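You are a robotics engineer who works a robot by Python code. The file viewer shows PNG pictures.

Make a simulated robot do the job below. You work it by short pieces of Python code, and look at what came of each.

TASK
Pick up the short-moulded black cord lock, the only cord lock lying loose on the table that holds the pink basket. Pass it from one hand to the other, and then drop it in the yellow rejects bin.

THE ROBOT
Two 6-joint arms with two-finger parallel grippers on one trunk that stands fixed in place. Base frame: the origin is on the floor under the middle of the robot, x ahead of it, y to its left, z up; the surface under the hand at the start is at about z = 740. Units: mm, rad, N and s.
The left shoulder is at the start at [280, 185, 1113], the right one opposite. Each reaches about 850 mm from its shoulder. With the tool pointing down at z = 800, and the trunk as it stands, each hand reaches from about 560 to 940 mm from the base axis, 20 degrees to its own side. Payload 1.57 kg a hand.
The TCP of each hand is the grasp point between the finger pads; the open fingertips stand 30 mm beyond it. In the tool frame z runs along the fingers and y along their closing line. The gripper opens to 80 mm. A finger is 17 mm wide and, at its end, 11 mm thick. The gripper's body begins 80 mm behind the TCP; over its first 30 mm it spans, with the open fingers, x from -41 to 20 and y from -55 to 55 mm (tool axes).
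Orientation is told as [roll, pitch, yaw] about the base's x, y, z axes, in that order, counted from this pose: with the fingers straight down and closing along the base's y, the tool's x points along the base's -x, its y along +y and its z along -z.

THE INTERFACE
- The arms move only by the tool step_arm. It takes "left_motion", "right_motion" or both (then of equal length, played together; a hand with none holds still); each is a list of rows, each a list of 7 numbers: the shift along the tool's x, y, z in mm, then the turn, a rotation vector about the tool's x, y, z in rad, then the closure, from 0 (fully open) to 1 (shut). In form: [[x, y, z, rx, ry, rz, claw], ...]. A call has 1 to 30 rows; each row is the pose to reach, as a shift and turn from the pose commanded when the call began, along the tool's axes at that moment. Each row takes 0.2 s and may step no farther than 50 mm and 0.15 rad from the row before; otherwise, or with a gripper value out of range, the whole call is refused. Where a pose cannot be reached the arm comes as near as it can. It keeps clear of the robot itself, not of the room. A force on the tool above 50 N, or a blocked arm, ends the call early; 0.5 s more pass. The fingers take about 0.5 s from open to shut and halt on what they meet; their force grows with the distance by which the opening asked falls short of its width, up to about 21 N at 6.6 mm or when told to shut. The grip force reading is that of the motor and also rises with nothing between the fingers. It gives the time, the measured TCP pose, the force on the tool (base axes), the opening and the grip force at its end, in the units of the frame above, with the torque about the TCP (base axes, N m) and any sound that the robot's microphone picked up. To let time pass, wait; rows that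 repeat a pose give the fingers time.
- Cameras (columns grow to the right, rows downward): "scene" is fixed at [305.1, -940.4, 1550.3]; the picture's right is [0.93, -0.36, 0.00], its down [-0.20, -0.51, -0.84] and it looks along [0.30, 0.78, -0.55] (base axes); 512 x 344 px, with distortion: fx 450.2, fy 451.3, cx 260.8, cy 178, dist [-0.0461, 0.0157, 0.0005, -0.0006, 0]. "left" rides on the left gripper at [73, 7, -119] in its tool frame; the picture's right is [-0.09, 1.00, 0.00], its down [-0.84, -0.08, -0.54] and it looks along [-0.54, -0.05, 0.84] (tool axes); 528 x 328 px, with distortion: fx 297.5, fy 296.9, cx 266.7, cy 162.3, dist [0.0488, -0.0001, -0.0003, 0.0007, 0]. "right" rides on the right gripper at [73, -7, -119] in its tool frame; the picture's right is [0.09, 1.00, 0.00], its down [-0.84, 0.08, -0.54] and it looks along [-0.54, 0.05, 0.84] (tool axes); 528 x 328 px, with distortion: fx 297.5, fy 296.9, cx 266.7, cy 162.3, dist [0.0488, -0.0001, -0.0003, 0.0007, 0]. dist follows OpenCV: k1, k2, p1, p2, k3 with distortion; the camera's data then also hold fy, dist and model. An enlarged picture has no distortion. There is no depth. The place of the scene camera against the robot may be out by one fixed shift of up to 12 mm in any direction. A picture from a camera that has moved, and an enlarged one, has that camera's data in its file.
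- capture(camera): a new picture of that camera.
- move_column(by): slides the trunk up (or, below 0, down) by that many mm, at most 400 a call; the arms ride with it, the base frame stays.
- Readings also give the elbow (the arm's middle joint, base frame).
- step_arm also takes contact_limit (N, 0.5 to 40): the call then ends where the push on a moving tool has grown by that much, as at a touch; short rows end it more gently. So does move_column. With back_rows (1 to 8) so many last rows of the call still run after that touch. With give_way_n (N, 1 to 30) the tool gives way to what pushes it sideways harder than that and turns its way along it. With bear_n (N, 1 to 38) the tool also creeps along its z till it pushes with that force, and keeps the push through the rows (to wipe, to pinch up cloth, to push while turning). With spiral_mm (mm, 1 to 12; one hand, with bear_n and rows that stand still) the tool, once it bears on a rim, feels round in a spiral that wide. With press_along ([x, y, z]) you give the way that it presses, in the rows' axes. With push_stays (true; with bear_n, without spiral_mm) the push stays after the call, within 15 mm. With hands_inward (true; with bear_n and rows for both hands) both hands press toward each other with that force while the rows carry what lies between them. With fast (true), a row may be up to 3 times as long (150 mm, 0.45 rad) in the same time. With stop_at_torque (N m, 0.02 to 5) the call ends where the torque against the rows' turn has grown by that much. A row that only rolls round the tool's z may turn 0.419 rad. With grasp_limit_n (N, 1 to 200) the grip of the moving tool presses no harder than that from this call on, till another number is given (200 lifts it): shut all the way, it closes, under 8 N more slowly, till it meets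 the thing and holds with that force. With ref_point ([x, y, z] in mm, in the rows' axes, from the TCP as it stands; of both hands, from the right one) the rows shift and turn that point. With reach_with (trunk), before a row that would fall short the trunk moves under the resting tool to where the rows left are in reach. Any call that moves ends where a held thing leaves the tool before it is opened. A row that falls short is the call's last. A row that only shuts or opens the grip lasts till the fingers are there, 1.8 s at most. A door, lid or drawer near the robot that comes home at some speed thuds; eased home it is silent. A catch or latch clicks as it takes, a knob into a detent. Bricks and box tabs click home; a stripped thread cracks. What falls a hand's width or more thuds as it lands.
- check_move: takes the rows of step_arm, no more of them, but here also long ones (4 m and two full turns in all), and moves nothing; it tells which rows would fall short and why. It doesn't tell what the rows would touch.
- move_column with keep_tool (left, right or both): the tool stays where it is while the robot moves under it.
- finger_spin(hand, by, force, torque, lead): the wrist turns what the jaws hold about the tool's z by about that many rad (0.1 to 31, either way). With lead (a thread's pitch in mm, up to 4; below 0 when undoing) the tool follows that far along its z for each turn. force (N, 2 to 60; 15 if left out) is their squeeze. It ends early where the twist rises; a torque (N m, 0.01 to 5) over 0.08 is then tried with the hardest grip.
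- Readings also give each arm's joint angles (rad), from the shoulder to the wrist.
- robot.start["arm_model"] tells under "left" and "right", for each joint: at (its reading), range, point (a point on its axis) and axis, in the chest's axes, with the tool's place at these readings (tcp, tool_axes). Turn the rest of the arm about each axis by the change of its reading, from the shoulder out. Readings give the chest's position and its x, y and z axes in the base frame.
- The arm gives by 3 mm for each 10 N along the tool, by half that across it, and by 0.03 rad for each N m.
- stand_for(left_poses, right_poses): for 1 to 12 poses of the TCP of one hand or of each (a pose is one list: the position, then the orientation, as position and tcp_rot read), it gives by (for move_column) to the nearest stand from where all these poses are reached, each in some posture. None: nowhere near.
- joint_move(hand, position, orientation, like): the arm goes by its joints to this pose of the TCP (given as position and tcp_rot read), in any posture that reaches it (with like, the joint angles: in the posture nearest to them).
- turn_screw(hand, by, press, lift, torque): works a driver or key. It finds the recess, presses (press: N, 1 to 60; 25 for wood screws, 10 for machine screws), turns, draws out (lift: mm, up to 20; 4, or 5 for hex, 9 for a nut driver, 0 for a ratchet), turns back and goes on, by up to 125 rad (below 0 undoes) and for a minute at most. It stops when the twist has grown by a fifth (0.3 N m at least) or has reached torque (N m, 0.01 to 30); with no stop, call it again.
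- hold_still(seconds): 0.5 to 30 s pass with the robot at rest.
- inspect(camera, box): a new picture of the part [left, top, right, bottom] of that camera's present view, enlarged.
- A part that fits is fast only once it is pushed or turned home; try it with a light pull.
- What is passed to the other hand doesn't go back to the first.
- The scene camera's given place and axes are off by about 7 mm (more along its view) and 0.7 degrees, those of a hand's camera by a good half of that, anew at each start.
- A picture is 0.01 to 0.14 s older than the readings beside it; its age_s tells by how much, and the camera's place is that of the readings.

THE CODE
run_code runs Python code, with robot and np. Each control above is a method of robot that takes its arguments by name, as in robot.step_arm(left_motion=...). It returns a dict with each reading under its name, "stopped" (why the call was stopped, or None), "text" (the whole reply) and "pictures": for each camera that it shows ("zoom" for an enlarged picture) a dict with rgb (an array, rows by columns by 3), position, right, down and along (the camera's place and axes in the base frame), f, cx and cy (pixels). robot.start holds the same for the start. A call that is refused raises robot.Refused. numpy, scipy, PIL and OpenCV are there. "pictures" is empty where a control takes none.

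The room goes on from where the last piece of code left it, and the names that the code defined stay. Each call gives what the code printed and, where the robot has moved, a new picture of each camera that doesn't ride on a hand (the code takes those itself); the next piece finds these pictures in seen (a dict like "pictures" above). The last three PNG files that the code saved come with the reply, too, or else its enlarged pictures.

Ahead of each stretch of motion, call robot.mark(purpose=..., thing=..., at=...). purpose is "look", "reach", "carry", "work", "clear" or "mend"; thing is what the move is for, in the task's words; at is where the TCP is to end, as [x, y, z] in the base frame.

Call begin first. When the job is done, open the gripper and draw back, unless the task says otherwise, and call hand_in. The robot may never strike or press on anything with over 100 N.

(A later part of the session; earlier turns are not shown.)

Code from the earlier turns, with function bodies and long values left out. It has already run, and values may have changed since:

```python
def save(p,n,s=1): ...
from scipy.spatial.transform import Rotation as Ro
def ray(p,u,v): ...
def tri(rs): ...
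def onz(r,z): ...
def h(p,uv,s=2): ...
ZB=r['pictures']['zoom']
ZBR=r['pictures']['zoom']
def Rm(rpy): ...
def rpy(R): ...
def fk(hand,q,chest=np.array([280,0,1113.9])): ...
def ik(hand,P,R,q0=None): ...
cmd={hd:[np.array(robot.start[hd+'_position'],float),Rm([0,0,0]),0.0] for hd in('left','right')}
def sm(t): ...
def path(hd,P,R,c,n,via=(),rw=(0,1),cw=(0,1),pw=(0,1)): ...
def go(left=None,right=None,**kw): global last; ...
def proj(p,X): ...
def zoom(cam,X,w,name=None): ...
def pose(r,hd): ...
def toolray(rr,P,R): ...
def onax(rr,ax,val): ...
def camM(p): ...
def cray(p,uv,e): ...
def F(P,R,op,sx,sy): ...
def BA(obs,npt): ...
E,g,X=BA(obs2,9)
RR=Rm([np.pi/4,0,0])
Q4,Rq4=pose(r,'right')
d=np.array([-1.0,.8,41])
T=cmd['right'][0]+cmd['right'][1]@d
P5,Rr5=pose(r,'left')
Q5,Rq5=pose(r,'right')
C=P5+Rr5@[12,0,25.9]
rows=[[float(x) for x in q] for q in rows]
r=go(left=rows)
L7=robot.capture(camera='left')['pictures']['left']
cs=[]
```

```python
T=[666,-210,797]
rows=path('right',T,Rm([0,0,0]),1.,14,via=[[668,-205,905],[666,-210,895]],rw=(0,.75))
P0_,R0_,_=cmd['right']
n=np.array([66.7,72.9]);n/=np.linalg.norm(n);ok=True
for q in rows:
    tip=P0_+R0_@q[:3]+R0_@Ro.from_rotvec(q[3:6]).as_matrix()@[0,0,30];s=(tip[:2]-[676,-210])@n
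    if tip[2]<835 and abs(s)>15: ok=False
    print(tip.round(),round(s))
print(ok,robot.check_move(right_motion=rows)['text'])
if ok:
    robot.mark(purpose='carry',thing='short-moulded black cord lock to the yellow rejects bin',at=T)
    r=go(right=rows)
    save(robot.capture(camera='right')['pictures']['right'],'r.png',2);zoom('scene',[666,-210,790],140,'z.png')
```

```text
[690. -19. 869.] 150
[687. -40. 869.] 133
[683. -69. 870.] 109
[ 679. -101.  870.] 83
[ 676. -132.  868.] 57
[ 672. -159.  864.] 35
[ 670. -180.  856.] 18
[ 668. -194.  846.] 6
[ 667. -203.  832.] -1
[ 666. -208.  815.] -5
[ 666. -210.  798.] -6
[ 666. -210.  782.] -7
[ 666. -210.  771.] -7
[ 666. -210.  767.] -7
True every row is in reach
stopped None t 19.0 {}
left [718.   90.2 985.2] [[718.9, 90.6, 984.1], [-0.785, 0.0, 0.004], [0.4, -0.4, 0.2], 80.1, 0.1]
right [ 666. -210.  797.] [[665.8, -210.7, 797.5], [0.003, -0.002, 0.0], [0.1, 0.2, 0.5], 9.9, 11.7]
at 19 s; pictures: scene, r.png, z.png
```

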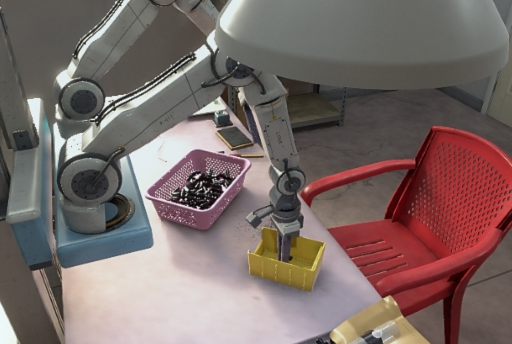

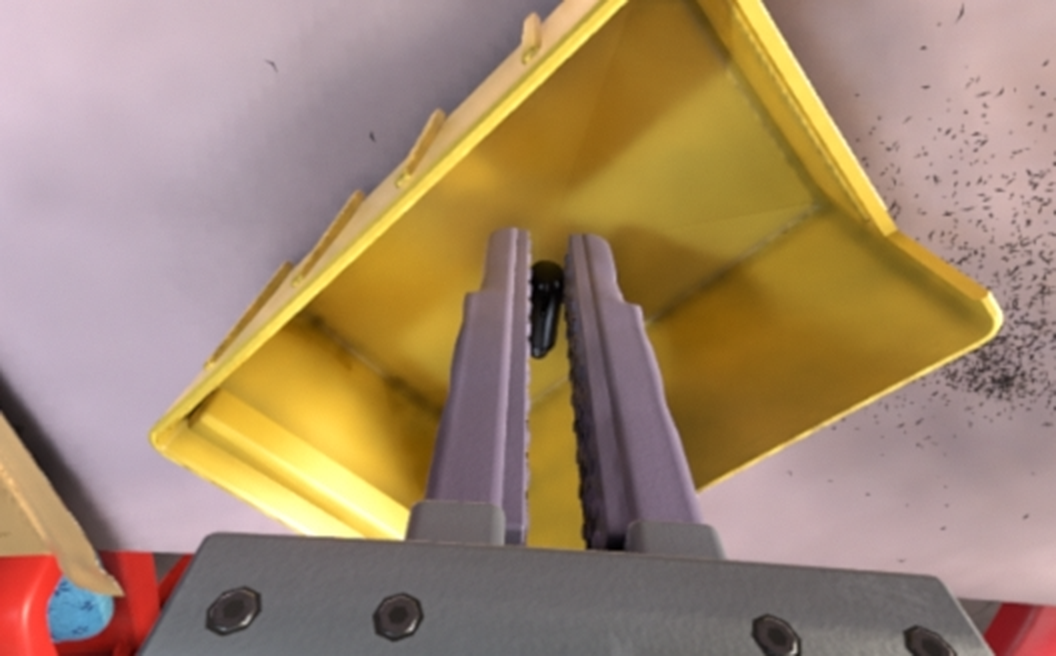

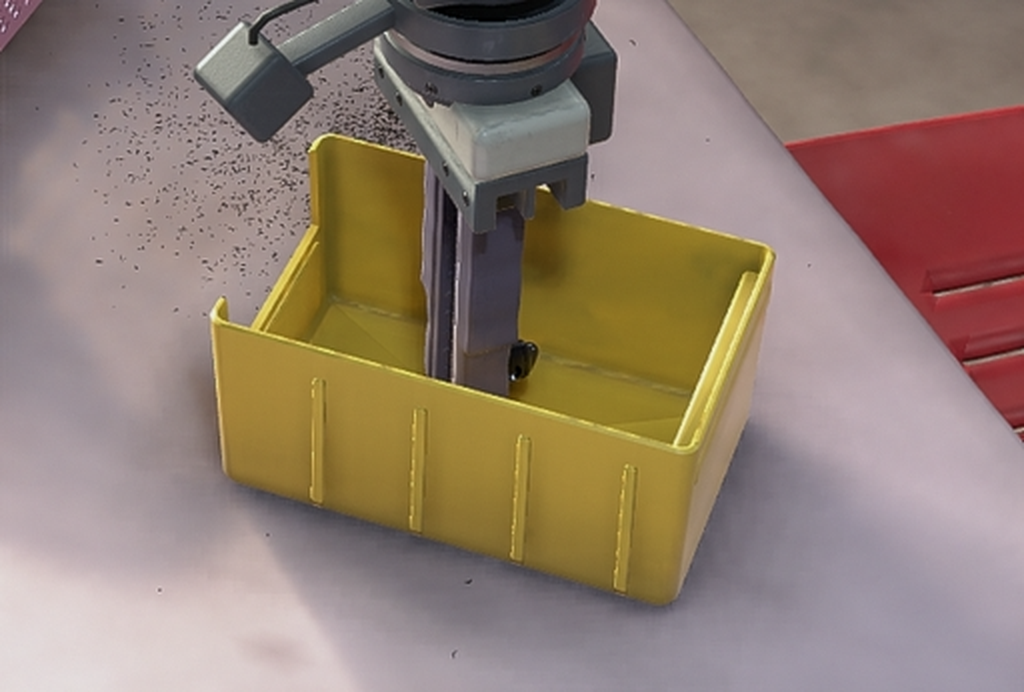

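```python
rows=[[0,0,0,0,0,0,.65]]+[[0,0,float(-130*sm(i/7)),0,0,0,float(.65*(1-sm((i-4)/3)))] for i in range(1,8)]
robot.mark(purpose='clear',thing='short-moulded black cord lock in the yellow rejects bin',at=[666,-210,927])
r=go(right=rows)
save(robot.capture(camera='right')['pictures']['right'],'r.png',2);zoom('scene',[666,-210,790],140,'z.png');_=zoom('right',[676,-210,750],200,'l.png')
```

```text
stopped None t 21.4 {}
left [718.   90.2 985.2] [[718.8, 90.6, 984.1], [-0.785, 0.0, 0.004], [-0.8, -0.8, -0.2], 80.1, 0.1]
right [ 666. -210.  927.] [[667.0, -209.9, 926.4], [0.004, 0.001, -0.001], [-0.5, -0.5, 0.1], 79.8, 0.1]
at 21 s; pictures: scene, r.png, z.png, l.png
```

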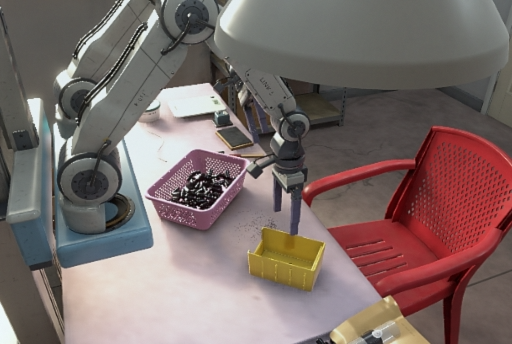

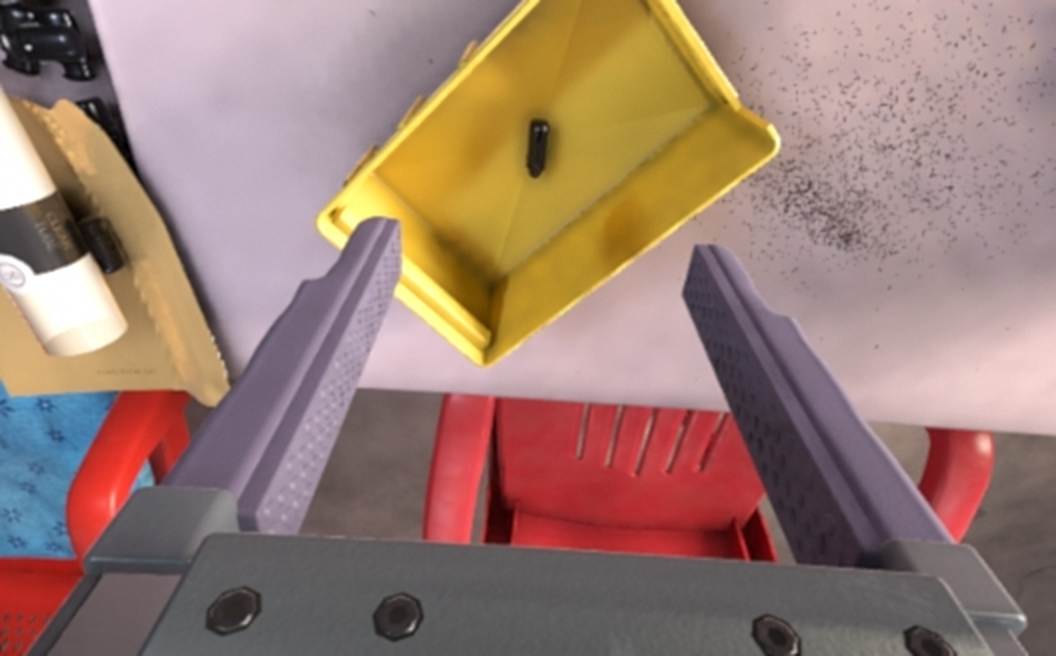

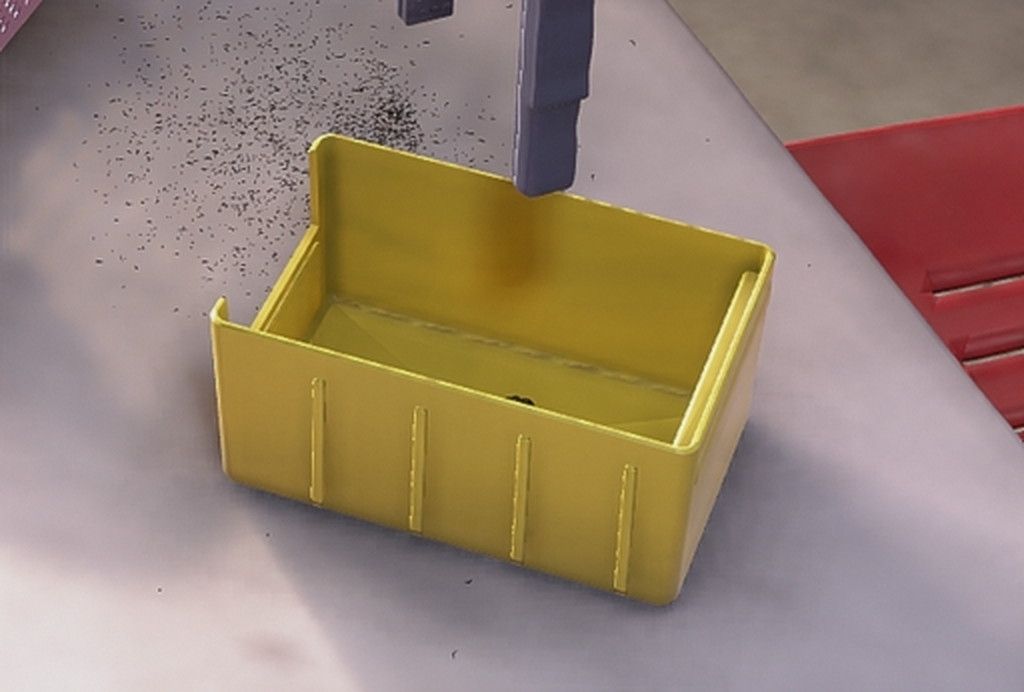

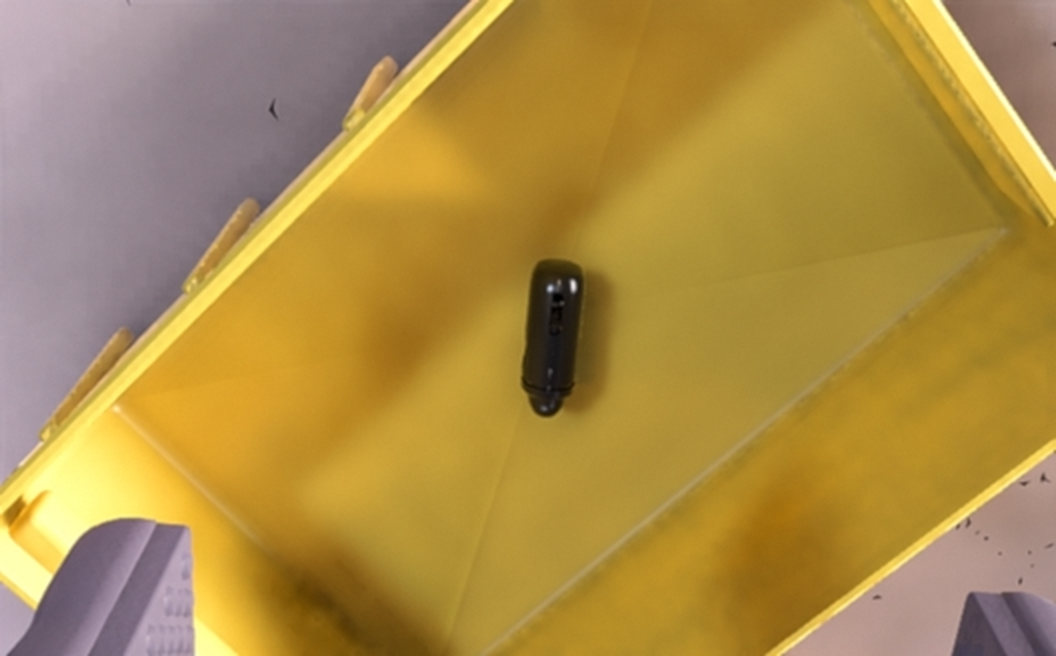

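Request:
hand_in()

```text
Handed in.
```

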